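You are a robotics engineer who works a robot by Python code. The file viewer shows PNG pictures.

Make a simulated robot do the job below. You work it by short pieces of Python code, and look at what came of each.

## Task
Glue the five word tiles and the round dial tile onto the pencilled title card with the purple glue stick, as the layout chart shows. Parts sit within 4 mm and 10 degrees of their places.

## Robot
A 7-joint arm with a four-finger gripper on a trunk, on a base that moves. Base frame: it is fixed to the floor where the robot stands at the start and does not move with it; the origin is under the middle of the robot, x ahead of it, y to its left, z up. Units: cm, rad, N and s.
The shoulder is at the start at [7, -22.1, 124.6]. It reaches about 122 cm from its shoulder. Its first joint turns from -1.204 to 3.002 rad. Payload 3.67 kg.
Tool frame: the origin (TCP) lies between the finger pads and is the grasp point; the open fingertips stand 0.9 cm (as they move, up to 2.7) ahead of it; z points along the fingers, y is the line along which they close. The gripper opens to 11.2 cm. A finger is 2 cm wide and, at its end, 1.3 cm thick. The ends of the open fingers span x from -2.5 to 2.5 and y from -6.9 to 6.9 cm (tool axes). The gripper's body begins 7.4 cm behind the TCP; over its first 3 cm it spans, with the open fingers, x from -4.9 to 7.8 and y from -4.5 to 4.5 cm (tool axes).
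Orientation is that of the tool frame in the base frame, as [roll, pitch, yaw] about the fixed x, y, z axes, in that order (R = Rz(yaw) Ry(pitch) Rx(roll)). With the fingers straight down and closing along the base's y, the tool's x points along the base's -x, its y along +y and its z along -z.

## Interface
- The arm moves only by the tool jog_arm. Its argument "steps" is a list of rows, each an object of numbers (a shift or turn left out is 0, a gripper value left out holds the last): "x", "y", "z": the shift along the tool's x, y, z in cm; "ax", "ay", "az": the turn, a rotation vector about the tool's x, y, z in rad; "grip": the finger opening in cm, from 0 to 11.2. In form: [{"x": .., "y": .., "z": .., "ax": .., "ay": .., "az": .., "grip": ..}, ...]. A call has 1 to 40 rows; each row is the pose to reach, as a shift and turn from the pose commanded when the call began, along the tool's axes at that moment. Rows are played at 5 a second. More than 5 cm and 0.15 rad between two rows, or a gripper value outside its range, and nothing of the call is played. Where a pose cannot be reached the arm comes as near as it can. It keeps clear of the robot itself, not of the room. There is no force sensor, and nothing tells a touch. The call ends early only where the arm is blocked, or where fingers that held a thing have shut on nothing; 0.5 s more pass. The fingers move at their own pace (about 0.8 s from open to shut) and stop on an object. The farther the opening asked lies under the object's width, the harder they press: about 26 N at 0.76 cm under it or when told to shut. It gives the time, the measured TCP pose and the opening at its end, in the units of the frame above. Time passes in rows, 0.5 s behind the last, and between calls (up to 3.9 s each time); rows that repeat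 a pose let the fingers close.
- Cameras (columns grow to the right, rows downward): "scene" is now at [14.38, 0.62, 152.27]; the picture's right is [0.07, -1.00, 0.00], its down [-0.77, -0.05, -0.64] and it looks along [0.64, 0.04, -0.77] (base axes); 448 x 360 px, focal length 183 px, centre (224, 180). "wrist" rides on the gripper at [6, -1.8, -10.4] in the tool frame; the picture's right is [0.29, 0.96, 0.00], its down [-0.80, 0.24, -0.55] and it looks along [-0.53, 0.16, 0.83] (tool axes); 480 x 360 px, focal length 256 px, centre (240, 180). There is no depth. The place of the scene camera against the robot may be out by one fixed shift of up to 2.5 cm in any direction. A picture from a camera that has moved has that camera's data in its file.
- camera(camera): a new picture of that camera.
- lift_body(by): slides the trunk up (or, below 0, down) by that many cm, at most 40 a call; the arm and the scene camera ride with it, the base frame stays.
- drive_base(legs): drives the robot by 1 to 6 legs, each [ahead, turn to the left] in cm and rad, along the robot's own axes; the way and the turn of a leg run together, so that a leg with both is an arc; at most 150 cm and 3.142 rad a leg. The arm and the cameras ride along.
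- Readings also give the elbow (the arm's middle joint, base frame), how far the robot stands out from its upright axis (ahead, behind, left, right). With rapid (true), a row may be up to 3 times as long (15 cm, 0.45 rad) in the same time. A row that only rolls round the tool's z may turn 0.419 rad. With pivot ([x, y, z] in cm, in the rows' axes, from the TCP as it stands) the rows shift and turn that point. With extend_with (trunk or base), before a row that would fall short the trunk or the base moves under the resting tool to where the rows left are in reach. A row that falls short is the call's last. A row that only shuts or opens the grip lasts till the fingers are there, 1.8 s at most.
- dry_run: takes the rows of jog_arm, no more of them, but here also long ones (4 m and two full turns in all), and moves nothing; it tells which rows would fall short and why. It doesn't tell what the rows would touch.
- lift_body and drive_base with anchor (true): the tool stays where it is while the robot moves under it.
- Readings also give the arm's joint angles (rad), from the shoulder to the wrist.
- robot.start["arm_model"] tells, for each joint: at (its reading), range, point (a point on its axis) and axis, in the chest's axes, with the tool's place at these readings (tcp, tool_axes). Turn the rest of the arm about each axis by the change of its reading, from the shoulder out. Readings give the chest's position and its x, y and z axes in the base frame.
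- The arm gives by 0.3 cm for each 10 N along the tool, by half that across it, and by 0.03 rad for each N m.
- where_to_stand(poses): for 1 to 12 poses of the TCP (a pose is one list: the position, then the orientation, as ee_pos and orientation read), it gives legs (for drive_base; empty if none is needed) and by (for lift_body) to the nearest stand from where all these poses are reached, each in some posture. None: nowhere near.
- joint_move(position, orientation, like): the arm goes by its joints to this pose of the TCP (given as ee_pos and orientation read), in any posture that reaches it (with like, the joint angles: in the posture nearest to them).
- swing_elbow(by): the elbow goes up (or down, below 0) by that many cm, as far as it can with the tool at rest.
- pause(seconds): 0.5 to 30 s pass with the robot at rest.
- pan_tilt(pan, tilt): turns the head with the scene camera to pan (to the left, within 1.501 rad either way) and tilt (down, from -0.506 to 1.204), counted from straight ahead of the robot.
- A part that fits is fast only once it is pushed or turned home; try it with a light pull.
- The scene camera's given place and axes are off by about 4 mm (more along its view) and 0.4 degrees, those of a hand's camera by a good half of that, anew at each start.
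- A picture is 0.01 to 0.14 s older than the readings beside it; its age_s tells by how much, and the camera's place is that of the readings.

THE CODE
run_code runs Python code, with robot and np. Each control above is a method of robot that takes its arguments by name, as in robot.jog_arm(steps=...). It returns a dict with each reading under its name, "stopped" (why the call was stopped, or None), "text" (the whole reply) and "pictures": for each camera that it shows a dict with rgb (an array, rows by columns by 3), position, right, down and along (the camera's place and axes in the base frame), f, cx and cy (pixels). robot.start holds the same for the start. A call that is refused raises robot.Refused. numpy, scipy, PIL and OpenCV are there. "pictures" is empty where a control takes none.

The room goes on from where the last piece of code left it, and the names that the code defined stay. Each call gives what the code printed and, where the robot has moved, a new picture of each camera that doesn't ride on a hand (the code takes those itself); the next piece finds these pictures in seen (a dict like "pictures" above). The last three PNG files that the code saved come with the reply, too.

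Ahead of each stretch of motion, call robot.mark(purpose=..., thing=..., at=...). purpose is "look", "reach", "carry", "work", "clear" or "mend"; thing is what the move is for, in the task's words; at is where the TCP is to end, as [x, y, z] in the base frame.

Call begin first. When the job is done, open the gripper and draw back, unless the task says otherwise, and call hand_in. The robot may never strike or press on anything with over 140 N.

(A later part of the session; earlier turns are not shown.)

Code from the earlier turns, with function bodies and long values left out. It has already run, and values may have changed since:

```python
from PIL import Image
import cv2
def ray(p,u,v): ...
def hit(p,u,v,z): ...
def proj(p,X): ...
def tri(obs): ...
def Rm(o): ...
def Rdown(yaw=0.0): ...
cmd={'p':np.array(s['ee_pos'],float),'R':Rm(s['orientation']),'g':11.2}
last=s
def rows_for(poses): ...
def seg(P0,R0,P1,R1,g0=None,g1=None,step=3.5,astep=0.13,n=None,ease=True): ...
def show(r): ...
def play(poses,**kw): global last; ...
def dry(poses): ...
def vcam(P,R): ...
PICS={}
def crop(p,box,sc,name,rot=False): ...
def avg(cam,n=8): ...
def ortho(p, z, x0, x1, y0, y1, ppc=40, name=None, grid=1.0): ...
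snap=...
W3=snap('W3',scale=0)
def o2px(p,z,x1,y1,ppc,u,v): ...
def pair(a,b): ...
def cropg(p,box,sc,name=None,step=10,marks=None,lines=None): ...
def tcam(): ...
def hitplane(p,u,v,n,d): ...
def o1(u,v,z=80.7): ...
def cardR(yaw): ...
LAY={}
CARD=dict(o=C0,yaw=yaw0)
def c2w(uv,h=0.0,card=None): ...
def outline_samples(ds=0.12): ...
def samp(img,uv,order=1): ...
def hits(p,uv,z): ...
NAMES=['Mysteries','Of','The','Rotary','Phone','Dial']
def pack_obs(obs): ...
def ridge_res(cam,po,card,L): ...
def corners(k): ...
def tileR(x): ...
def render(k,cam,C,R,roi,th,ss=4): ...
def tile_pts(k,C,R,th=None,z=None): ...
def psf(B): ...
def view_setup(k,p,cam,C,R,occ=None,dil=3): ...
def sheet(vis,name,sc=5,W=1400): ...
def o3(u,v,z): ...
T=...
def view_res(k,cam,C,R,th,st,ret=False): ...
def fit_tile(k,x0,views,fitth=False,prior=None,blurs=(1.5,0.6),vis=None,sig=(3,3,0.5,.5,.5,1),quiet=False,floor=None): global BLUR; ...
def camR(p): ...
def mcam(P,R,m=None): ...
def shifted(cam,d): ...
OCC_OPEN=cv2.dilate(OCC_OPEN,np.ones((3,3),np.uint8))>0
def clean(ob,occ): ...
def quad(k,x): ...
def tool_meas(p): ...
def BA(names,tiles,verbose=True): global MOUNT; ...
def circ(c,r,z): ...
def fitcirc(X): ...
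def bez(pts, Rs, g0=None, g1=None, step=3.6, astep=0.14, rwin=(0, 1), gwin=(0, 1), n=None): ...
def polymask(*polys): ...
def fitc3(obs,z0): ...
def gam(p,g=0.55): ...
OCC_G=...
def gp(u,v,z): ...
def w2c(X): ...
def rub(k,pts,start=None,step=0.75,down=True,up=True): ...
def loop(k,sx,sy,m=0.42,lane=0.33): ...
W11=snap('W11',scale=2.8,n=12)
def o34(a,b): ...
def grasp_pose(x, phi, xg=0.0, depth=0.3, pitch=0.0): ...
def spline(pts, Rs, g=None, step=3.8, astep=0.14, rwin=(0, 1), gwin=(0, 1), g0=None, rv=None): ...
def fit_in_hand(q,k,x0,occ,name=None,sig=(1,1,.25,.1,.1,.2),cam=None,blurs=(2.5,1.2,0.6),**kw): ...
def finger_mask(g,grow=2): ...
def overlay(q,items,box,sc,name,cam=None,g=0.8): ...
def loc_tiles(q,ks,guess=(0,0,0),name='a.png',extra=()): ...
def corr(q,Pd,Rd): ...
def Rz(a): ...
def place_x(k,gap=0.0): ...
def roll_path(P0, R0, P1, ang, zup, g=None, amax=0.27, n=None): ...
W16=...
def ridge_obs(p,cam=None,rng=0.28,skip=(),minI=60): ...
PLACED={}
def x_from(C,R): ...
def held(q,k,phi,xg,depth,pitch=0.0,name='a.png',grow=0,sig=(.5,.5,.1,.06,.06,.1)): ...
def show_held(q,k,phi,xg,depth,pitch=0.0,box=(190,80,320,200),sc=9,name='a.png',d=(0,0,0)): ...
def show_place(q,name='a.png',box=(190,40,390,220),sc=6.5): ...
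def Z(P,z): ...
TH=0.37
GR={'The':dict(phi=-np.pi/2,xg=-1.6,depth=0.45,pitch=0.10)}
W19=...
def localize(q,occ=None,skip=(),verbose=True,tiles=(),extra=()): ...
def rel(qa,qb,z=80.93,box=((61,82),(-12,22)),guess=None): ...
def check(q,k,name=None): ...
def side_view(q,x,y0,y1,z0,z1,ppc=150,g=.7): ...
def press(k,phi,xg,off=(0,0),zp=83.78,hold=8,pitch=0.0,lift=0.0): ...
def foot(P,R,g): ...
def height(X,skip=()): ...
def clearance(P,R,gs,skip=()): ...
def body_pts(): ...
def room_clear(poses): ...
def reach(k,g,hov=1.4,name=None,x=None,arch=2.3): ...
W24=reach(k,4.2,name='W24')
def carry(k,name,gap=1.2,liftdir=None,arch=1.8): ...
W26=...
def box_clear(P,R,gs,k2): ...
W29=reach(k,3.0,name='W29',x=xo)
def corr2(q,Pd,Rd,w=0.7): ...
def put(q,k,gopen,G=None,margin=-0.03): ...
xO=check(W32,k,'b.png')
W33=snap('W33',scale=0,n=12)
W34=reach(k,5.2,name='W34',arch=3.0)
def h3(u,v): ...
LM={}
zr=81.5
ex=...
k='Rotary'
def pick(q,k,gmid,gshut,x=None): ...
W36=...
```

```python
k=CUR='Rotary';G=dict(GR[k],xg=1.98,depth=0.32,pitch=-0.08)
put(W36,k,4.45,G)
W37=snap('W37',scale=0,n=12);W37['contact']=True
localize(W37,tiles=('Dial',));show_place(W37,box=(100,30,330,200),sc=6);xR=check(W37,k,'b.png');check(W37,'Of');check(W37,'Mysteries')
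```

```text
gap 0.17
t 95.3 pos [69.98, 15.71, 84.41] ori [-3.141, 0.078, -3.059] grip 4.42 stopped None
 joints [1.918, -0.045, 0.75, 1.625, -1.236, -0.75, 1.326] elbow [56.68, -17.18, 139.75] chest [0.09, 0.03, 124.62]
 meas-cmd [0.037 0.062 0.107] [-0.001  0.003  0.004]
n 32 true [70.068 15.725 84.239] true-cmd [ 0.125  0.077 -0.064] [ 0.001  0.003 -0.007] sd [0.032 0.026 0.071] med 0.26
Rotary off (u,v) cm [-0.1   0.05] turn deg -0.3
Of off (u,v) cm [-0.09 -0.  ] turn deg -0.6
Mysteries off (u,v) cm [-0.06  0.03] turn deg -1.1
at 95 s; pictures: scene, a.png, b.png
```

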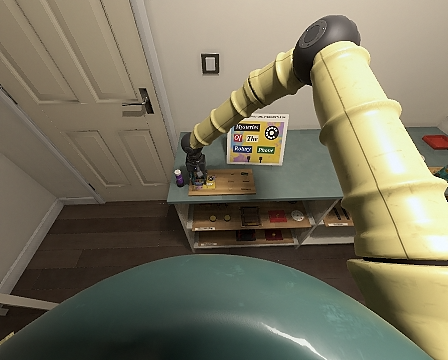

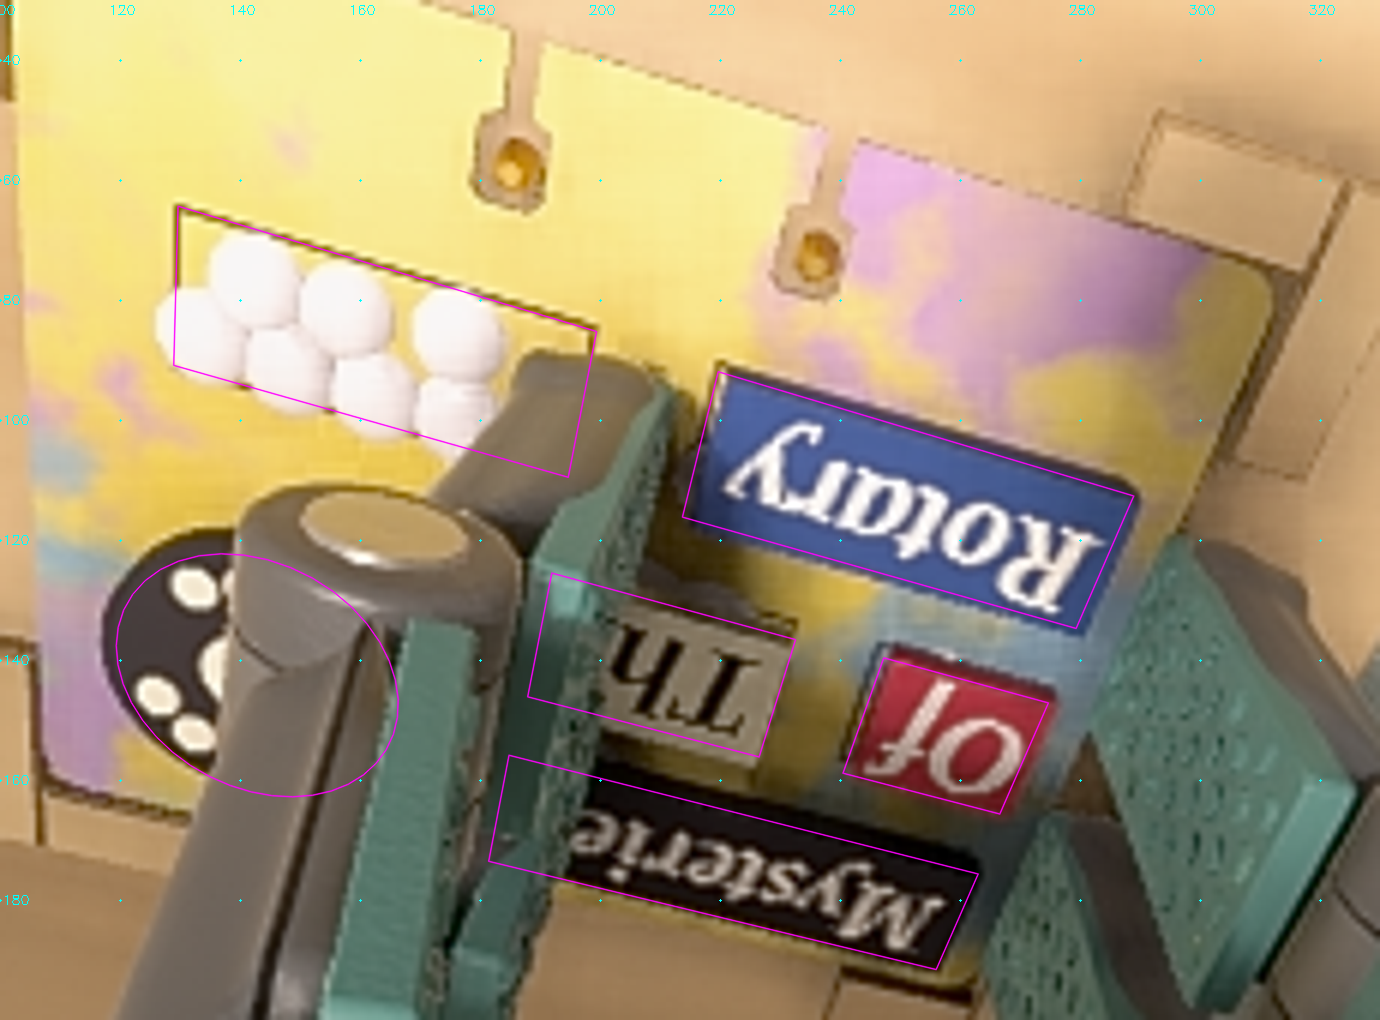

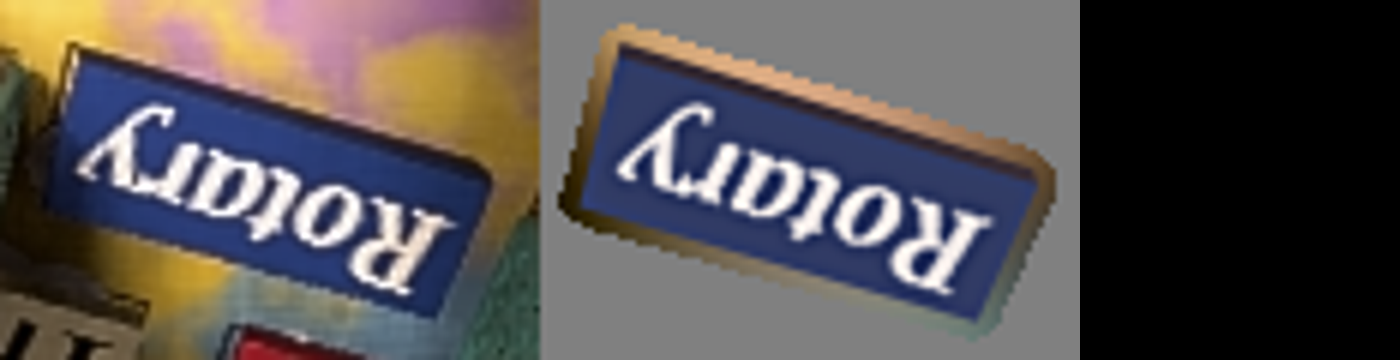

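```python
PLACED['Rotary']=np.r_[xR[:2],CARD['o'][2]+TH,0,0,xR[5]]
press('Rotary',-np.pi/2,2.45,off=(-0.08,-0.07),zp=83.8,pitch=-0.2)
W38=snap('W38',scale=0,n=12);W38['contact']=True;localize(W38,tiles=('Dial',));show_place(W38,box=(100,30,330,200),sc=5,name='c.png')
k='Phone';GR[k]=dict(phi=-np.pi/2,xg=2.05,depth=0.34,pitch=-0.02)
W39=reach(k,4.9,name='W39',arch=3.0)
if W39:
    overlay(W39,[(k,T[k])],(140,20,380,180),5.8,'a.png')
    print({n:proj(mcam(W39['cmdp'],W39['cmdR']),X).round(1).tolist() for n,X in LM.items()})
```

```text
t 98.2 pos [69.96, 15.78, 84.62] ori [-3.138, 0.196, -3.067] grip 0.01 stopped None
 joints [1.981, -0.105, 0.682, 1.684, -1.37, -0.646, 1.513] elbow [55.29, -14.3, 142.67] chest [-0.07, -0.09, 124.65]
 meas-cmd [-0.071  0.08   0.392] [-0.004  0.004  0.004]
n 54 true [70.094 15.859 84.494] true-cmd [0.063 0.16  0.266] [-0.001  0.005 -0.012] sd [0.033 0.017 0.054] med 0.25
11 {'chart': 11.7, 'stick': 4.2, 'board': 2.6} [0.35, 1.83, 2.82, 3.37, 3.43, 3.08, 2.77, 2.96, 2.36, 1.55, 0.9] {'board': 0.01}
every row is in reach
t 100.8 pos [74.13, -6.83, 85.6] ori [3.122, 0.877, 3.064] grip 4.92 stopped None
 joints [2.0, 0.12, 0.438, 2.049, -2.688, -1.014, 2.632] elbow [55.44, -26.68, 143.37] chest [0.05, 0.01, 124.61]
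 meas-cmd [-0.084  0.002 -0.154] [-0.002 -0.     0.005]
{'long nl': [407.1, -66.6], 'long fl': [379.9, -23.9], 'long fr': [197.1, -63.4], 'long nr': [189.9, -112.6], 'dial nr': [402.4, 87.7], 'dial fr': [389.4, 97.4], 'the nr': [620.5, -20.0], 'the nl': [709.3, -2.8], 'the fl': [632.0, 31.9], 'the fr': [560.1, 15.5]}
at 101 s; pictures: scene, c.png, W39.png, a.png
```

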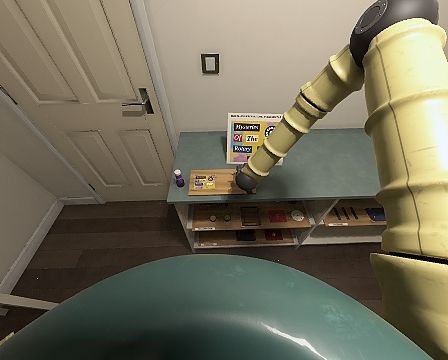

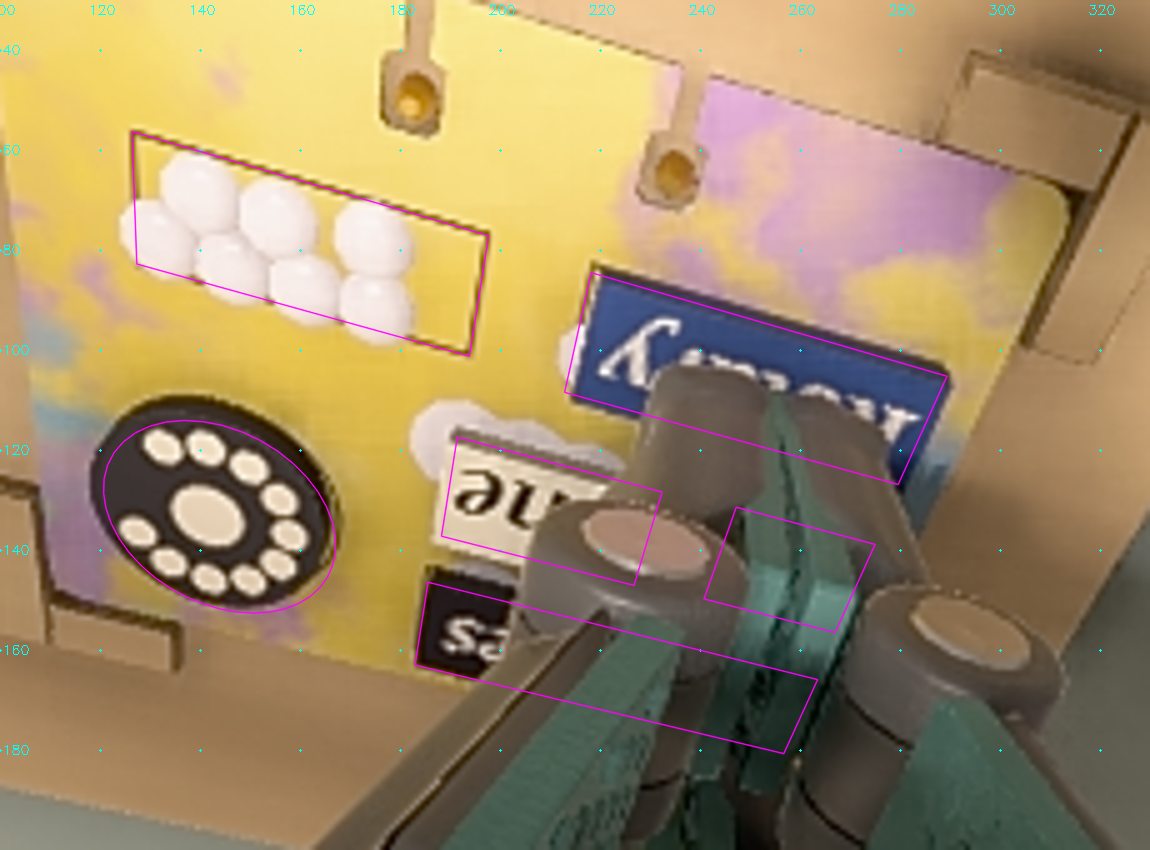

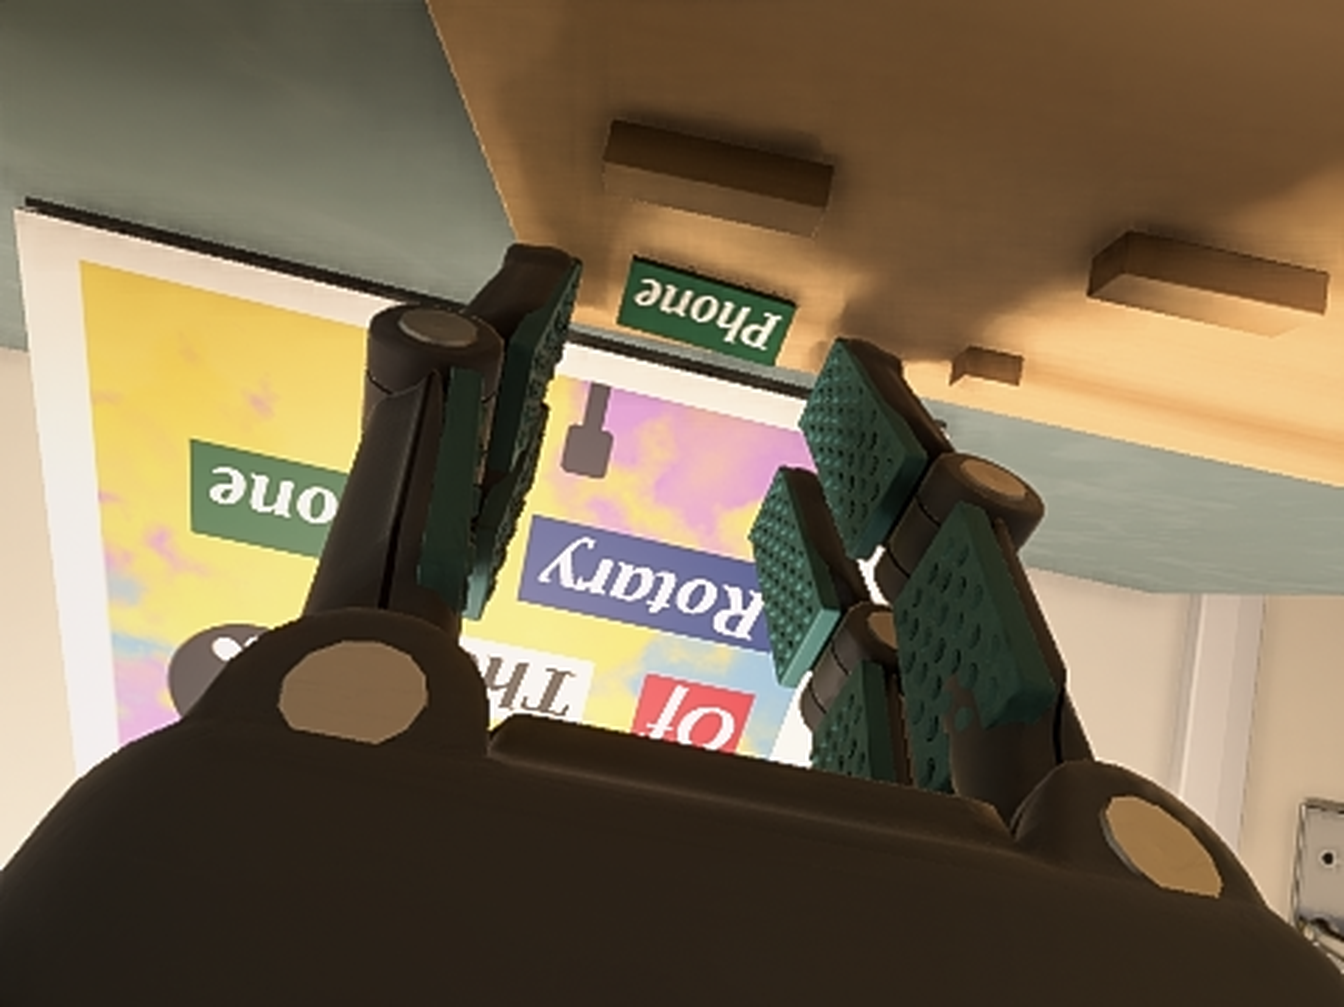

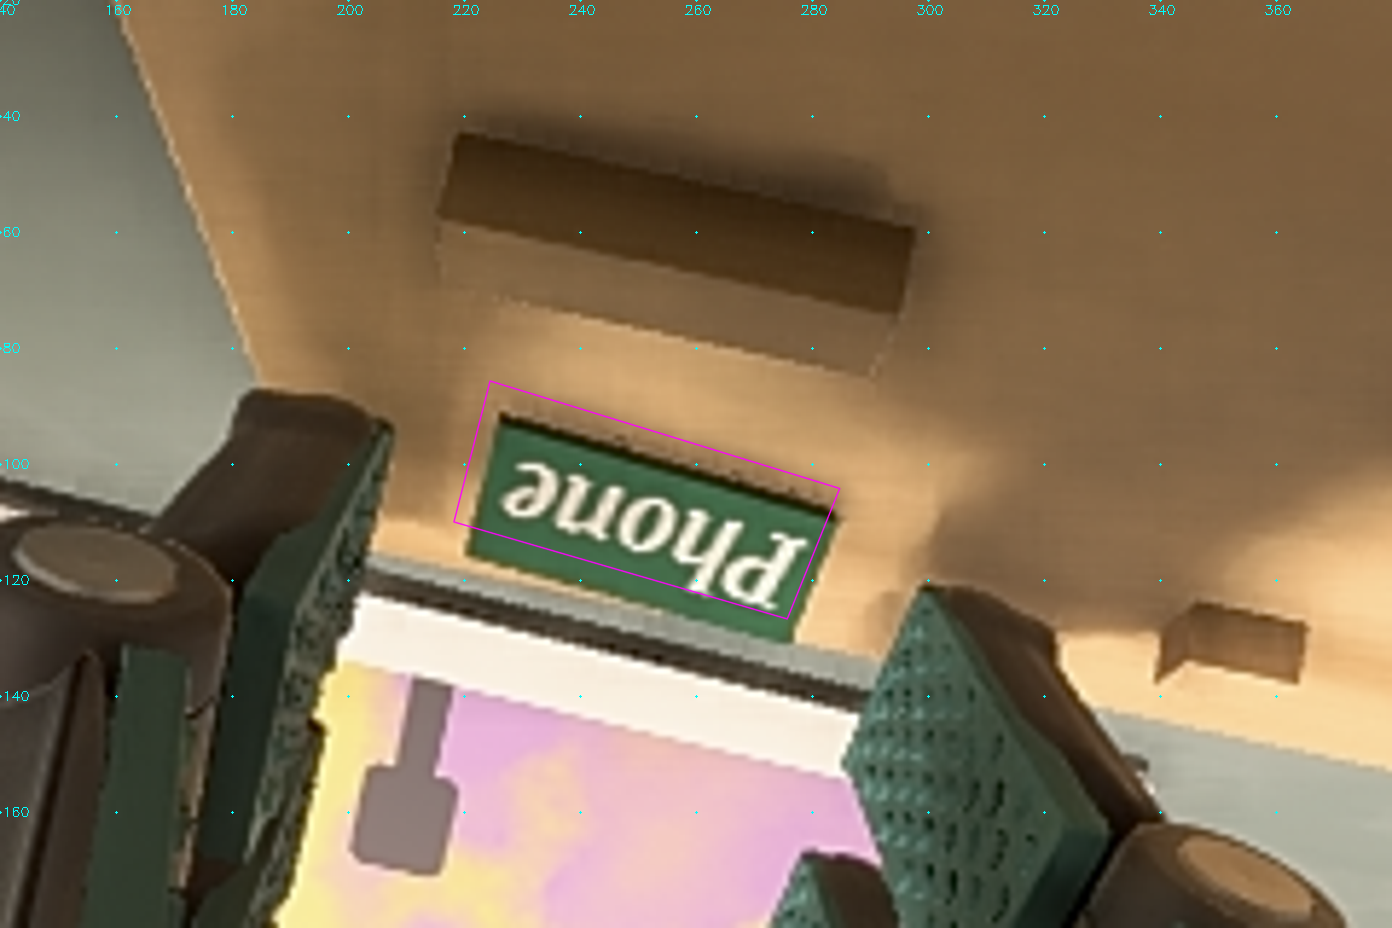

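```python
for nm,uv in (('rot nr',(1117,508)),('rot fl',(961,477)),('dial fr',(750,498)),('of nr',(737,304)),('of fr',(735,257))): LM[nm]=hit(W3['cam'],*h3(*uv),zr)
tp=tile_pts('Phone',T['Phone'][:3],tileR(T['Phone']))[0]
ex=[(LM[n],np.array(uv,float)) for n,uv in (('rot nr',(215.7,57.3)),('rot fl',(291,85)),('dial nr',(400,97.3)),('dial fr',(389,106)),('of nr',(344.7,133.8)),('of fr',(339,137.8)))]
ex+=[(tp[0],np.array([276.2,131.2])),(tp[1],np.array([220.0,115.5])),(tp[2],np.array([225.6,92.6])),(tp[3],np.array([284.8,110]))]
loc_tiles(W39,[],guess=(-.2,-.05,-.3),name=None,extra=ex)
print([(proj(W39['cam'],X)-uv).round(1).tolist() for X,uv in ex])
overlay(W39,[('Phone',T['Phone'])],(190,70,310,160),11,'a.png',cam=W39['cam'])
fit_tile('Phone',T['Phone'],[(PICS[n],PICS[n]['cam'],OCC_OPEN if n in('W3','W4') else finger_mask(PICS[n]['g'])) for n in ('W3','W4','W14','W24','W29')],blurs=(0.6,))
```

```text
true-cmd [-0.184 -0.145 -0.268] [-0.    -0.003 -0.   ] sd [0.065 0.023 0.034] rms 1.27
[[0.4, -0.3], [-2.3, 0.2], [1.7, -0.3], [-1.2, 0.2], [0.2, -0.4], [-1.6, 0.0], [0.2, 0.9], [-0.4, 0.3], [0.2, -0.5], [0.6, 0.2]]
Phone C [75.997 -6.891 81.613] tilt [ -2.6 -48.8] yaw -4.3 th 0.384 rms 13.61 sd [0.002 0.003 0.006] [0.1 0.3 0.1] bottom z [81.93 81.87 80.79 80.85]
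at 101 s; pictures: a.png
```

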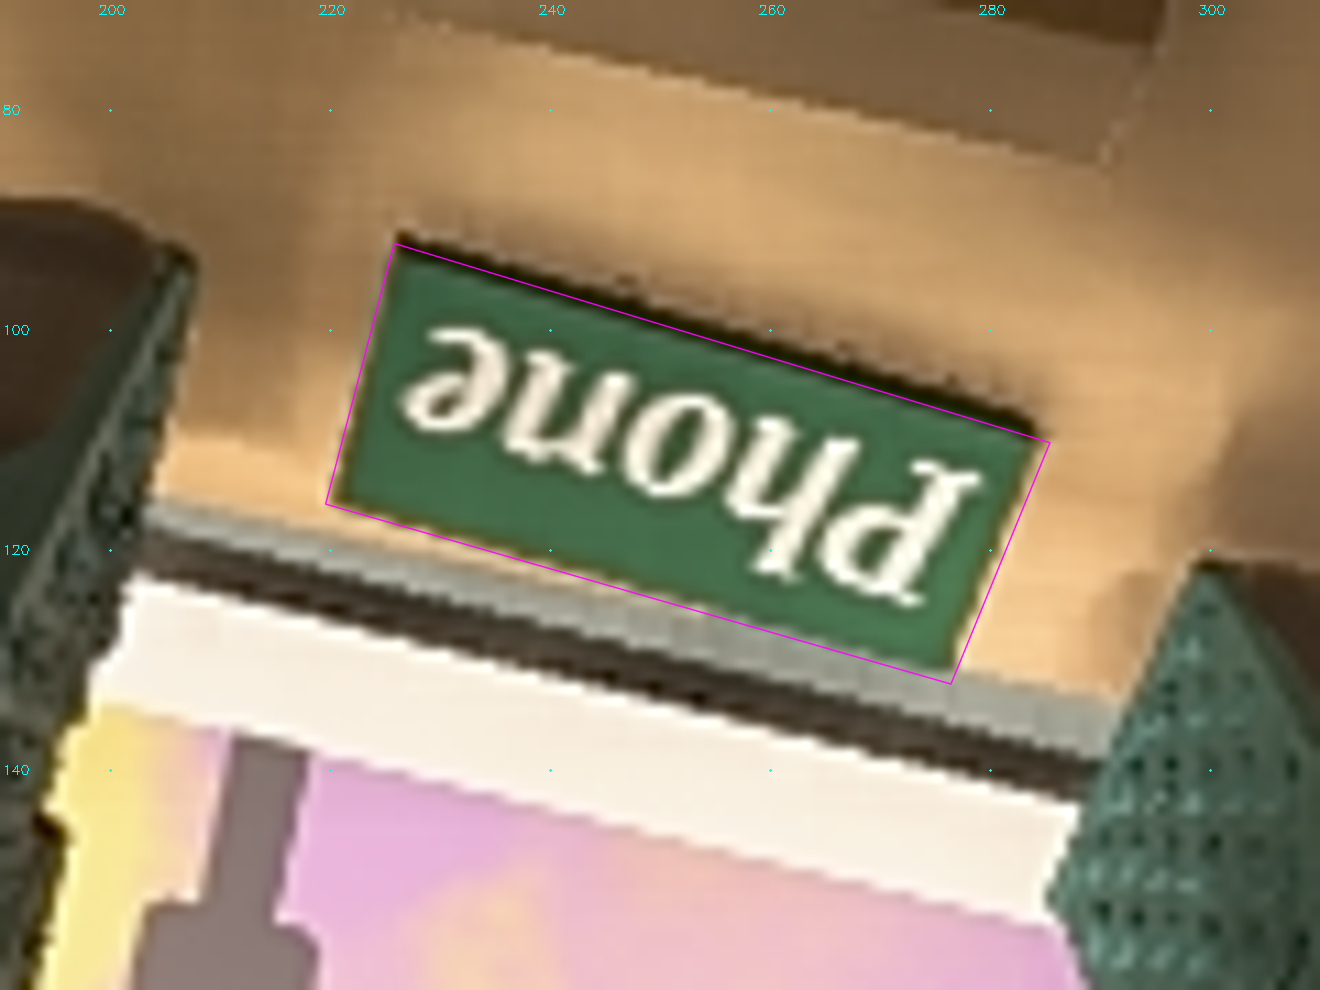

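```python
k='Phone';GR[k]['depth']=0.37;GR[k]['xg']=2.08
pick(W39,k,4.5,3.05)
W40=snap('W40',scale=0);show_held(W40,k,**GR[k],box=(190,60,320,180),name='a.png')
if last['grip_width']>3.3:
    W41=carry(k,'W41',gap=1.4,liftdir=(-.25,.02,.97));CUR=None;localize(W41,tiles=('Dial',));show_held(W41,k,**GR[k],box=(190,60,320,180),name='b.png')
```

```text
t 102.3 pos [75.54, -6.76, 85.14] ori [3.121, 0.876, 3.063] grip 3.55 stopped None
 joints [1.986, 0.119, 0.438, 2.014, -2.686, -0.995, 2.62] elbow [55.88, -26.92, 142.27] chest [0.02, 0.01, 124.61]
 meas-cmd [ 0.026 -0.011  0.01 ] [-0.002 -0.002  0.005]
10 {'chart': 12.1, 'stick': 8.5, 'board': 3.6} [0.96, 2.12, 2.64, 2.89, 3.0, 2.45, 2.94, 2.56, 1.98, 1.02]
every row is in reach
t 104.9 pos [70.73, 10.99, 85.32] ori [3.14, 0.026, -3.066] grip 3.55 stopped None
 joints [1.981, -0.024, 0.661, 1.646, -1.052, -0.7, 1.161] elbow [55.9, -18.75, 142.88] chest [0.03, -0.0, 124.62]
 meas-cmd [ 0.009  0.005 -0.07 ] [ 0.002 -0.006  0.001]
n 41 true [70.83  11.09  85.254] true-cmd [ 0.109  0.105 -0.136] [ 0.002 -0.002 -0.014] sd [0.022 0.023 0.068] med 0.31
at 105 s; pictures: scene, a.png, W41.png, b.png
```

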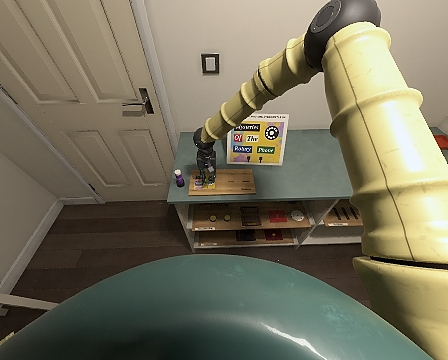

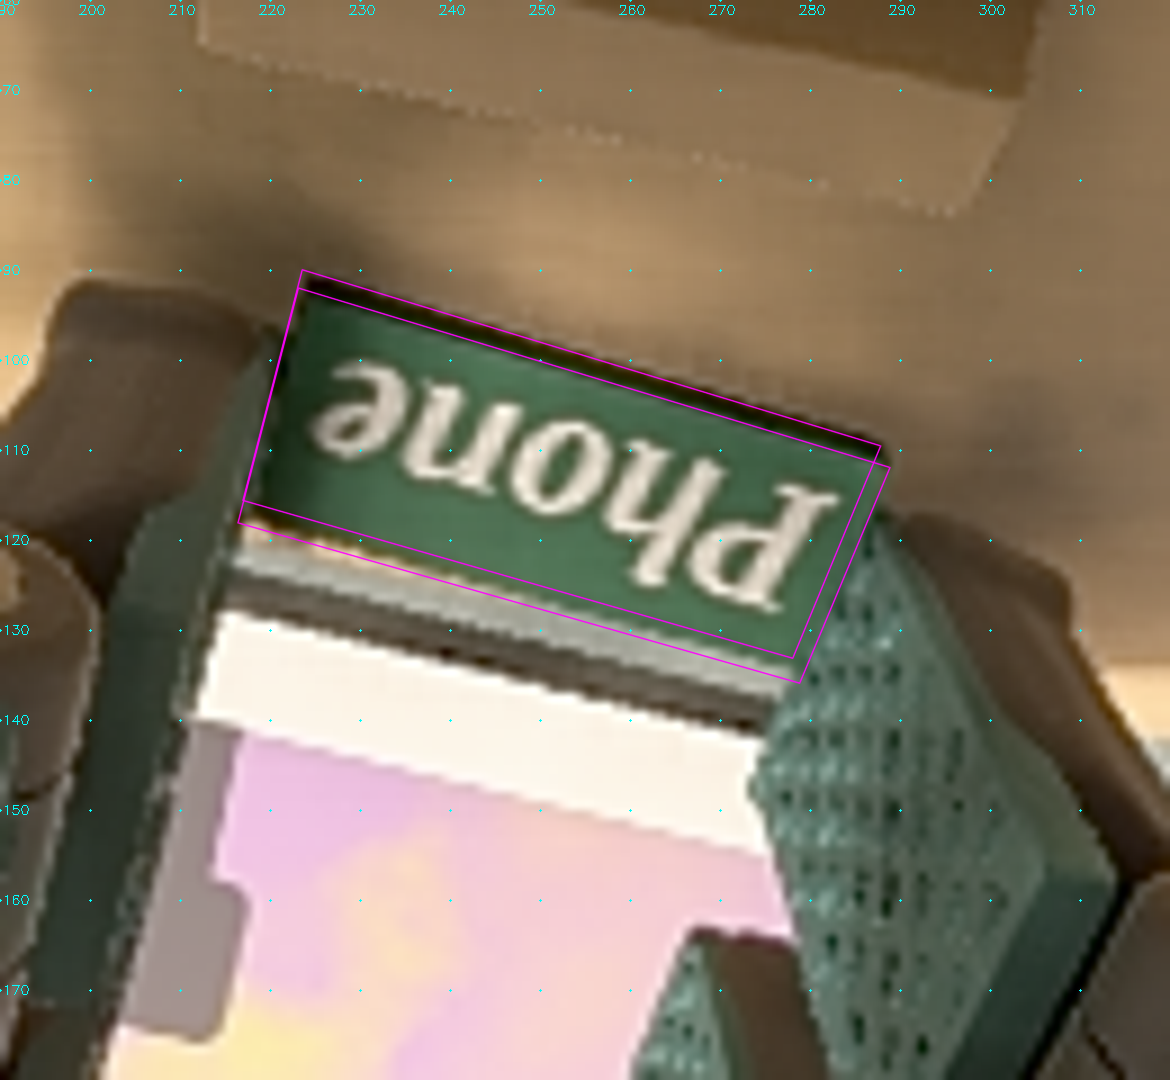

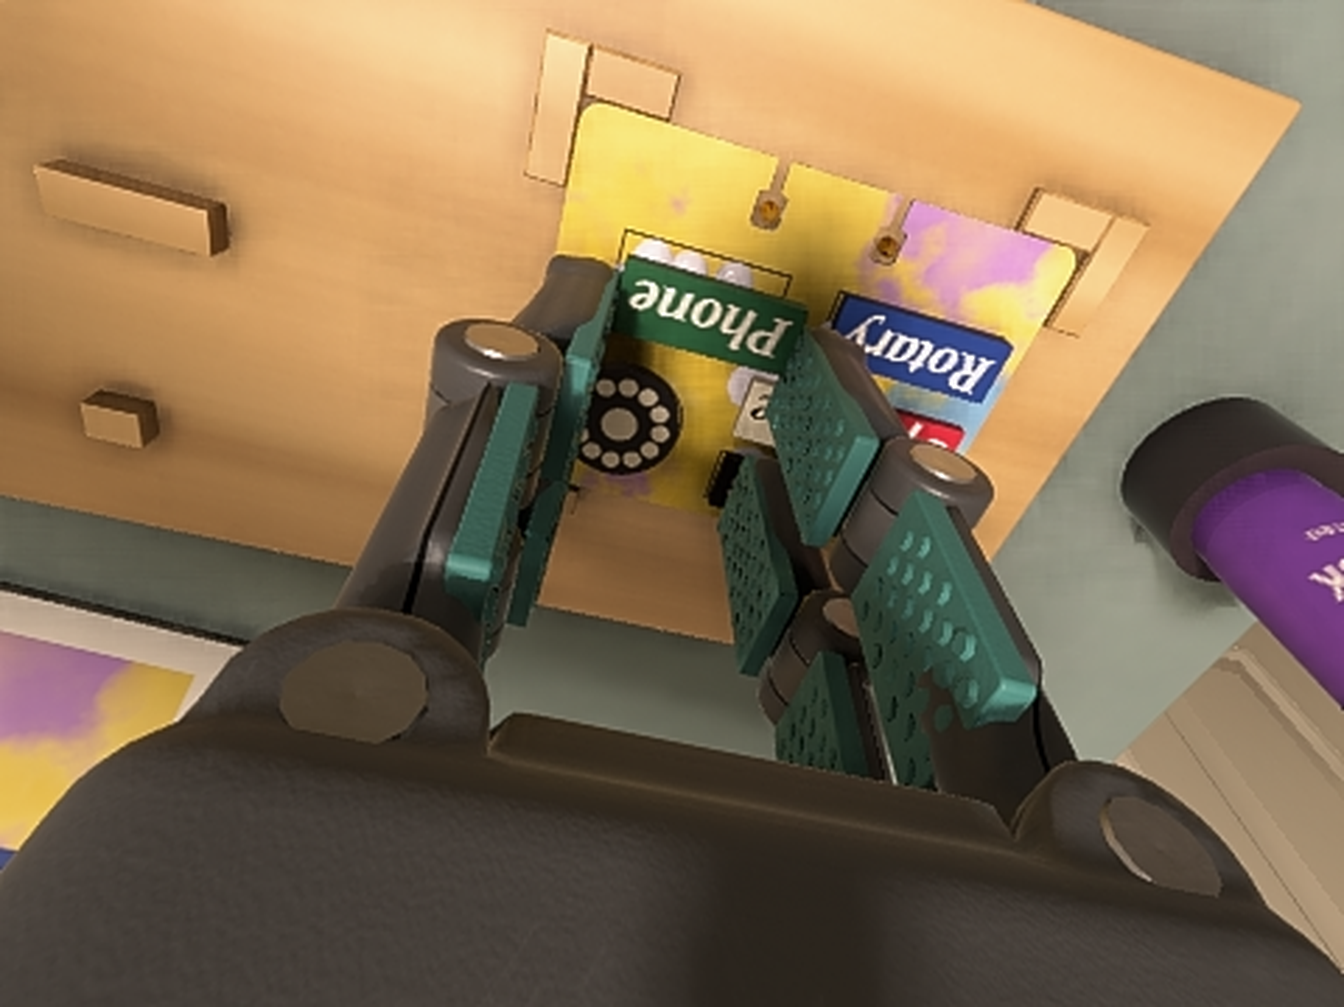

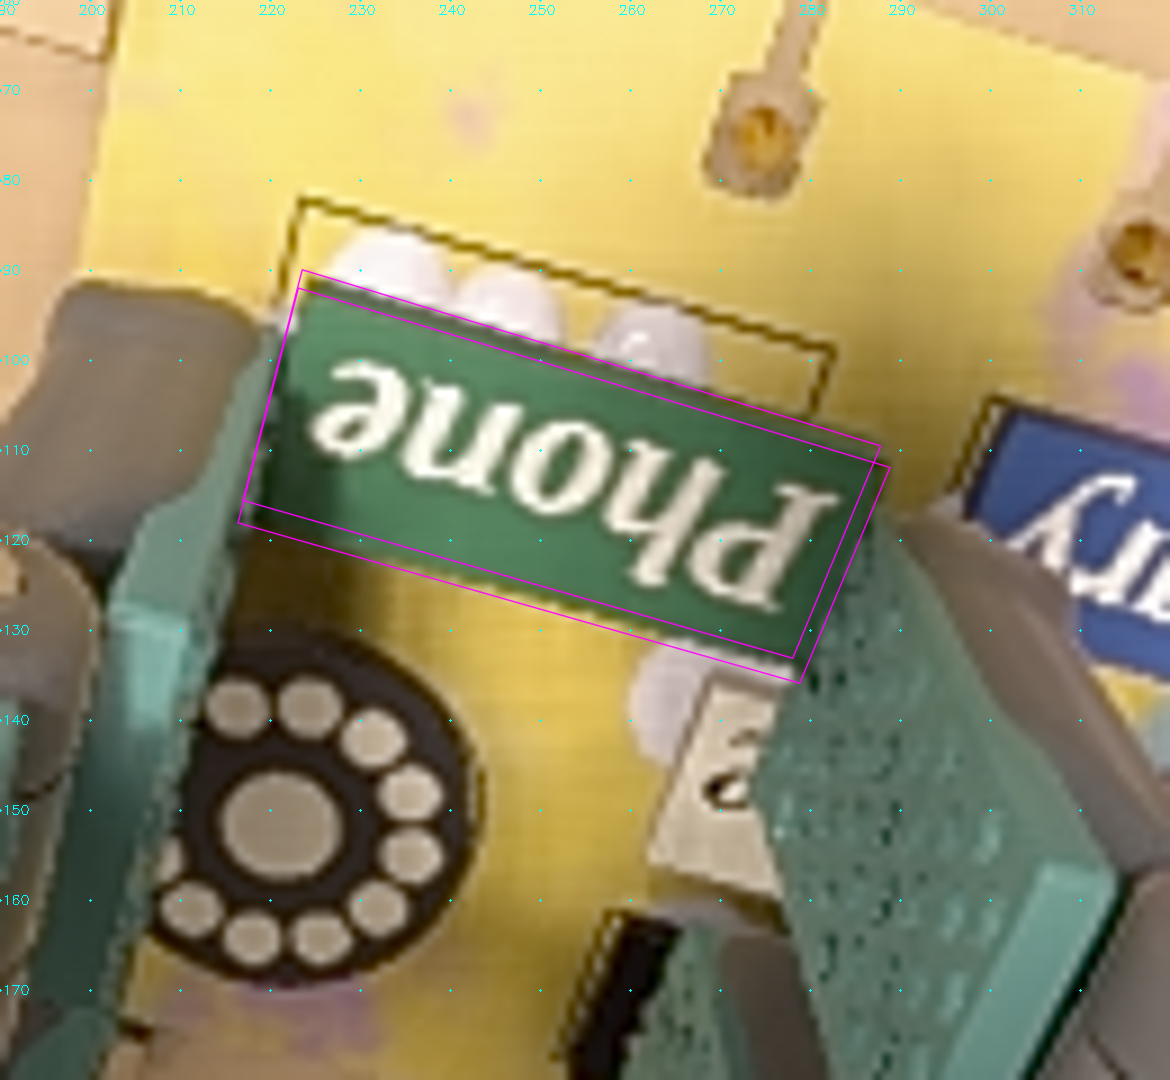

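```python
localize(W41,tiles=('Dial','Rotary'))
k=CUR='Phone';G=dict(GR[k],xg=2.08,depth=0.33,pitch=-0.05)
put(W41,k,4.15,G,margin=0.0)
W42=snap('W42',scale=0,n=12);W42['contact']=True
localize(W42,tiles=('Dial','Rotary'));show_place(W42,box=(180,30,400,200),sc=6);xP=check(W42,k,'b.png')
```

```text
n 41 true [70.831 11.09  85.243] true-cmd [ 0.11   0.106 -0.146] [ 0.002 -0.002 -0.012] sd [0.02  0.021 0.048] med 0.3
gap 0.36
t 106.2 pos [70.57, 10.9, 84.6] ori [3.14, 0.045, -3.06] grip 4.13 stopped None
 joints [1.981, -0.037, 0.644, 1.662, -1.089, -0.665, 1.194] elbow [55.65, -18.2, 142.82] chest [-0.03, 0.03, 124.62]
 meas-cmd [ 0.016 -0.004  0.049] [ 0.003  0.003 -0.001]
n 0 true [70.557 10.88  84.398] true-cmd [ 0.003 -0.024 -0.154] [ 0.003  0.004 -0.013] sd [0.032 0.024 0.05 ] med 0.27
Phone off (u,v) cm [ 0.05 -0.11] turn deg -1.4
at 106 s; pictures: scene, a.png, b.png
```

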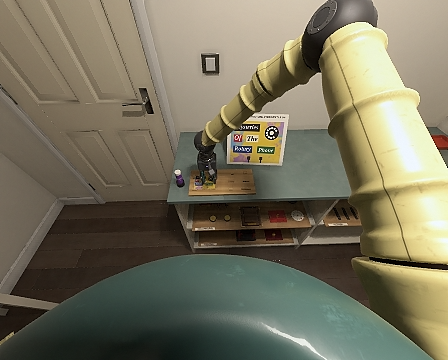

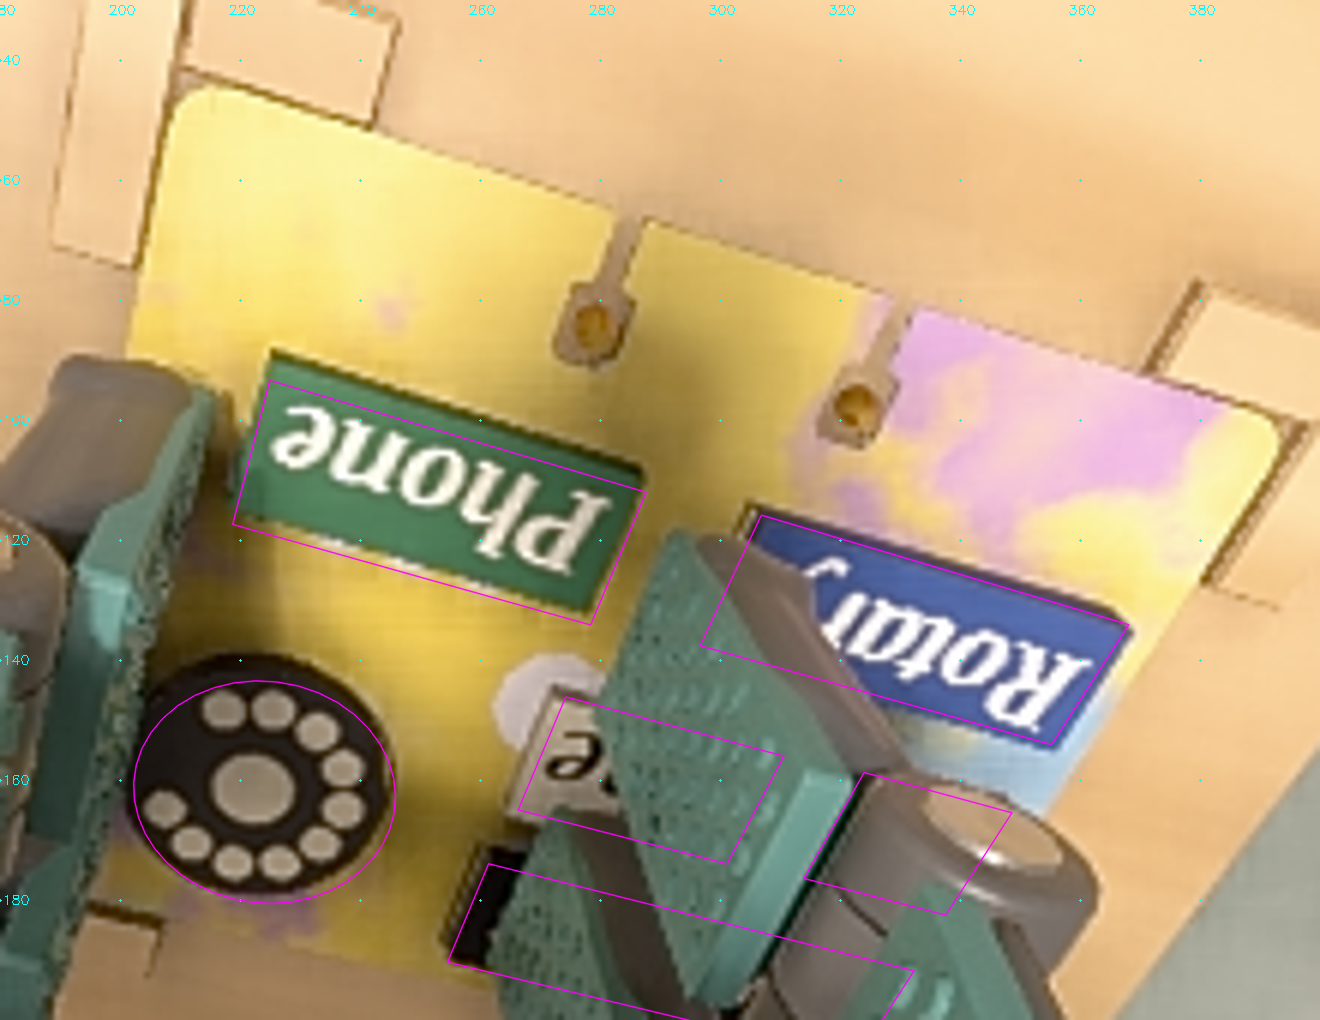

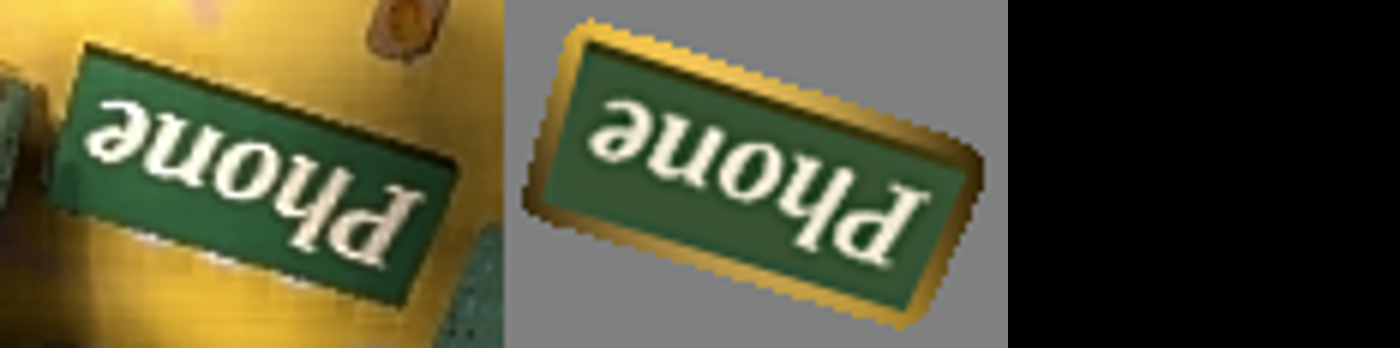

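```python
PLACED['Phone']=np.r_[xP[:2],CARD['o'][2]+TH,0,0,CARD['yaw']]
press('Phone',-np.pi/2,2.45,off=(-0.05,-0.05),zp=83.85,pitch=-0.2)
PLACED['Phone'][5]=xP[5]
W43=snap('W43',scale=0,n=16);W43['contact']=True;localize(W43,tiles=('Rotary','Phone'))
def card_view(q,h=0.0,box=(-5.8,5.4,-4.6,4.6),ppc=60,g=0.8,lines=False):
    us=box[0]+(np.arange(int((box[1]-box[0])*ppc))+.5)/ppc;vs=box[3]-(np.arange(int((box[3]-box[2])*ppc))+.5)/ppc
    uv=proj(q['cam'],c2w(np.stack(np.meshgrid(us,vs),-1),h)).astype(np.float32)-.5
    im=cv2.remap(gam(q,g)['rgb'],uv[...,0],uv[...,1],cv2.INTER_CUBIC)
    if lines:
        a=np.linspace(0,2*np.pi,60)
        for k in NAMES:
            c=corners(k) if k!='Dial' else LAY[k][:2]+LAY[k][2]/2*np.c_[np.cos(a),np.sin(a)]
            cv2.polylines(im,[(((c-[box[0],box[3]])*[1,-1]*ppc-.5)*16).astype(np.int32)],True,(255,0,255),1,cv2.LINE_AA,4)
    return im
Image.fromarray(np.concatenate([np.concatenate([card_view(W33),card_view(W37)],1),np.concatenate([card_view(W42),card_view(W43)],1)],0)).save('a.png')
```

```text
t 109.1 pos [70.35, 10.9, 84.64] ori [3.14, 0.196, -3.066] grip 0.01 stopped None
 joints [2.073, -0.148, 0.529, 1.745, -1.251, -0.469, 1.45] elbow [53.39, -12.54, 146.64] chest [-0.07, -0.01, 124.68]
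 meas-cmd [-0.01   0.044  0.362] [0.001 0.004 0.001]
n 0 true [70.295 10.852 84.57 ] true-cmd [-0.065 -0.004  0.292] [ 0.002  0.004 -0.014] sd [0.034 0.024 0.053] med 0.3
at 109 s; pictures: scene, a.png
```

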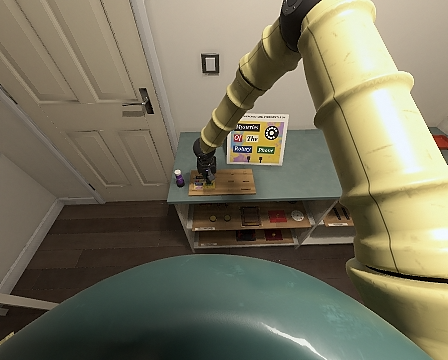

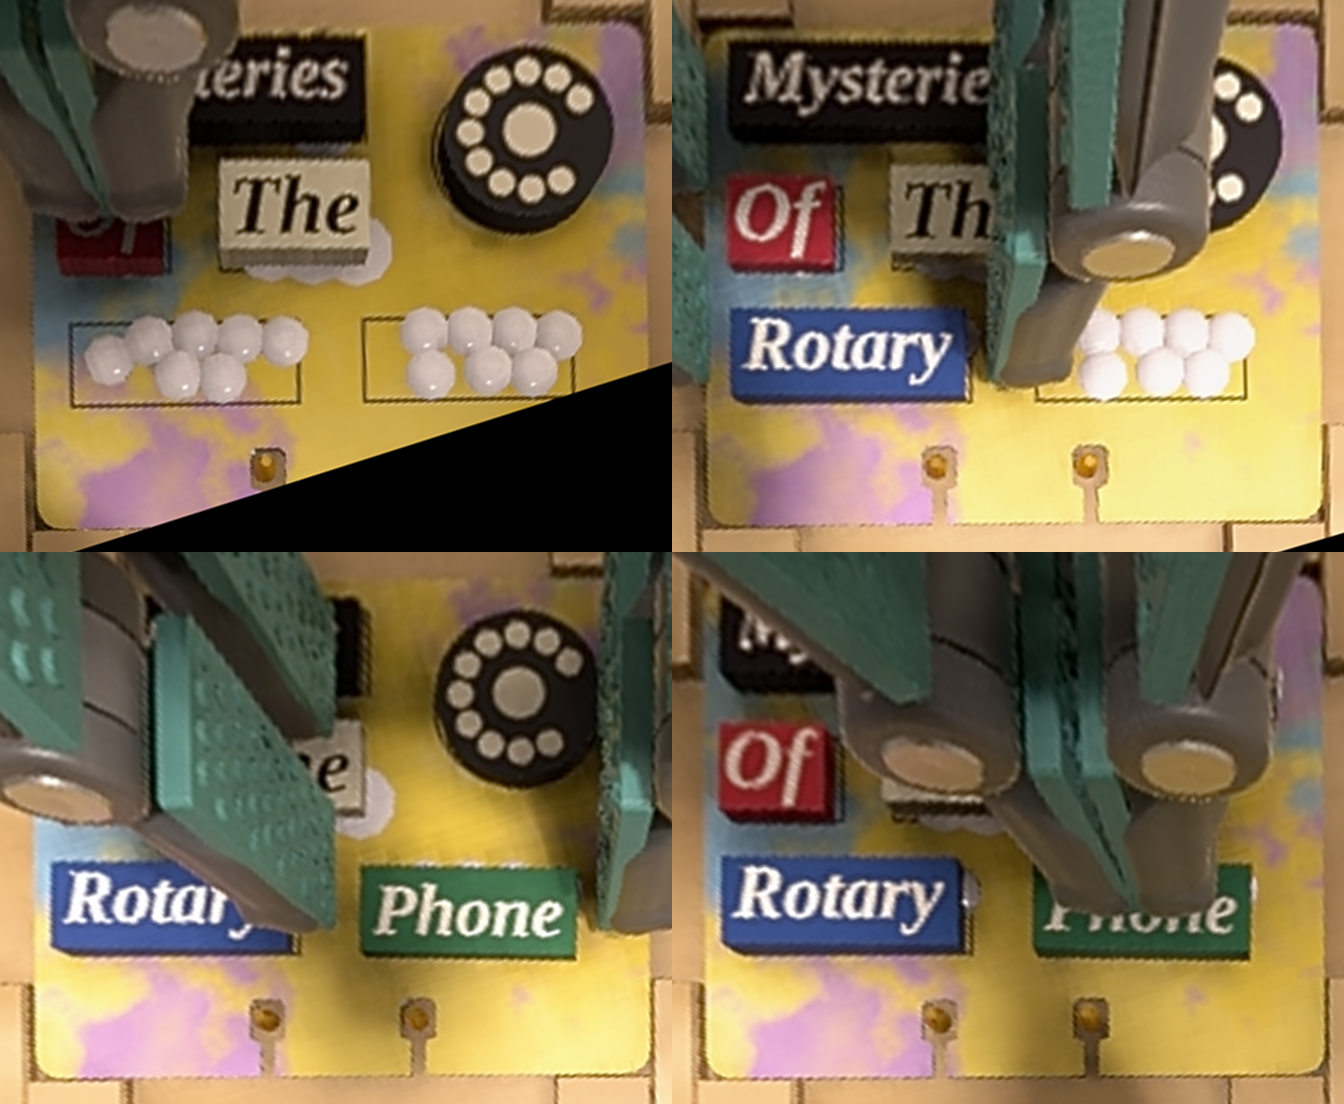

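```python
BLOB={}
def blobs(q,uvs,sc=1): return w2c(hits(q['cam'],np.array(uvs)/sc,CARD['o'][2]+0.05))[:,:2]
BLOB['Dial']=blobs(W16,[(795,108),(757,128),(827,135),(788,164),(747,175),(824,181),(790,207)],2.8)
BLOB['Phone']=blobs(W16,[(966,179),(984,211),(942,219),(962,252),(924,257),(907,295),(943,298)],2.8)
BLOB['Rotary']=blobs(W26,[(758,108),(743,149),(707,144),(679,170),(719,182),(691,206),(665,231)],2.8)
BLOB['Of']=blobs(W26,[(801,191),(837,190),(817,225)],2.8)
pl=PLACED;PLACED={};CUR=None;localize(W11,occ=OCC_G);PLACED=pl
BLOB['The']=blobs(W11,[(654,255),(667,226),(682,194),(707,217),(691,247)],2.8)
BLOB['Mysteries']=blobs(W11,[(842,123),(823,158),(805,190),(790,224),(773,256),(745,270)],2.8)
for k in NAMES: print(k,(BLOB[k]-w2c(PLACED[k][:3])[:2]).round(2).tolist())
def cv_blobs(q,box,ppc,g=.7,rs=(0.6,)):
    im=card_view(q,0,box,ppc,g)
    for k in NAMES:
        for b in BLOB[k]:
            for r_ in rs:
                for a in np.linspace(0,6.28,20): cv2.circle(im,tuple(((b+r_*np.array([np.cos(a),np.sin(a)])-[box[0],box[3]])*[1,-1]*ppc).astype(int).tolist()),0,(255,0,0),1)
    return im
bx=(0.7,5.0,0,4.3)
Image.fromarray(np.concatenate([np.concatenate([cv_blobs(PICS[n],bx,105) for n in row],1) for row in (('W16','W27','W31'),('W38','W41','W42'))],0)).save('a.png')
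bx=(-2.8,1.4,-.7,3.3)
Image.fromarray(np.concatenate([np.concatenate([cv_blobs(PICS[n],bx,85,rs=()) for n in row],1) for row in (('W11','W17','W18','W21'),('W22','W26','W28','W33'))],0)).save('b.png')
bx=(-5.4,-.2,-2.8,2.2)
Image.fromarray(np.concatenate([np.concatenate([cv_blobs(PICS[n],bx,85,rs=()) for n in row],1) for row in (('W28','W32','W36'),('W37','W41','W43'))],0)).save('c.png')
```

```text
n 287 true [71.851 10.769 87.273] true-cmd [ 0.117 -0.305 -0.377] [ 0.049  0.001 -0.004] sd [0.024 0.063 0.043] med 0.31
Mysteries [[-1.67, 0.13], [-0.92, 0.1], [-0.2, 0.06], [0.56, 0.1], [1.33, 0.08], [1.88, -0.37]]
Of [[0.28, -0.41], [-0.27, 0.11], [0.47, 0.33]]
The [[1.05, -0.42], [0.35, -0.41], [-0.4, -0.37], [-0.19, 0.34], [0.54, 0.28]]
Rotary [[-1.17, -0.04], [-0.47, 0.28], [-0.01, -0.29], [0.72, -0.35], [0.29, 0.39], [1.01, 0.31], [1.73, 0.28]]
Phone [[1.48, 0.47], [1.07, -0.12], [0.72, 0.57], [0.29, -0.09], [-0.01, 0.57], [-0.77, 0.55], [-0.62, -0.17]]
Dial [[0.85, 0.42], [0.37, 0.95], [0.62, -0.28], [-0.02, 0.21], [-0.4, 0.87], [-0.1, -0.53], [-0.69, -0.09]]
at 109 s; pictures: a.png, b.png, c.png
```

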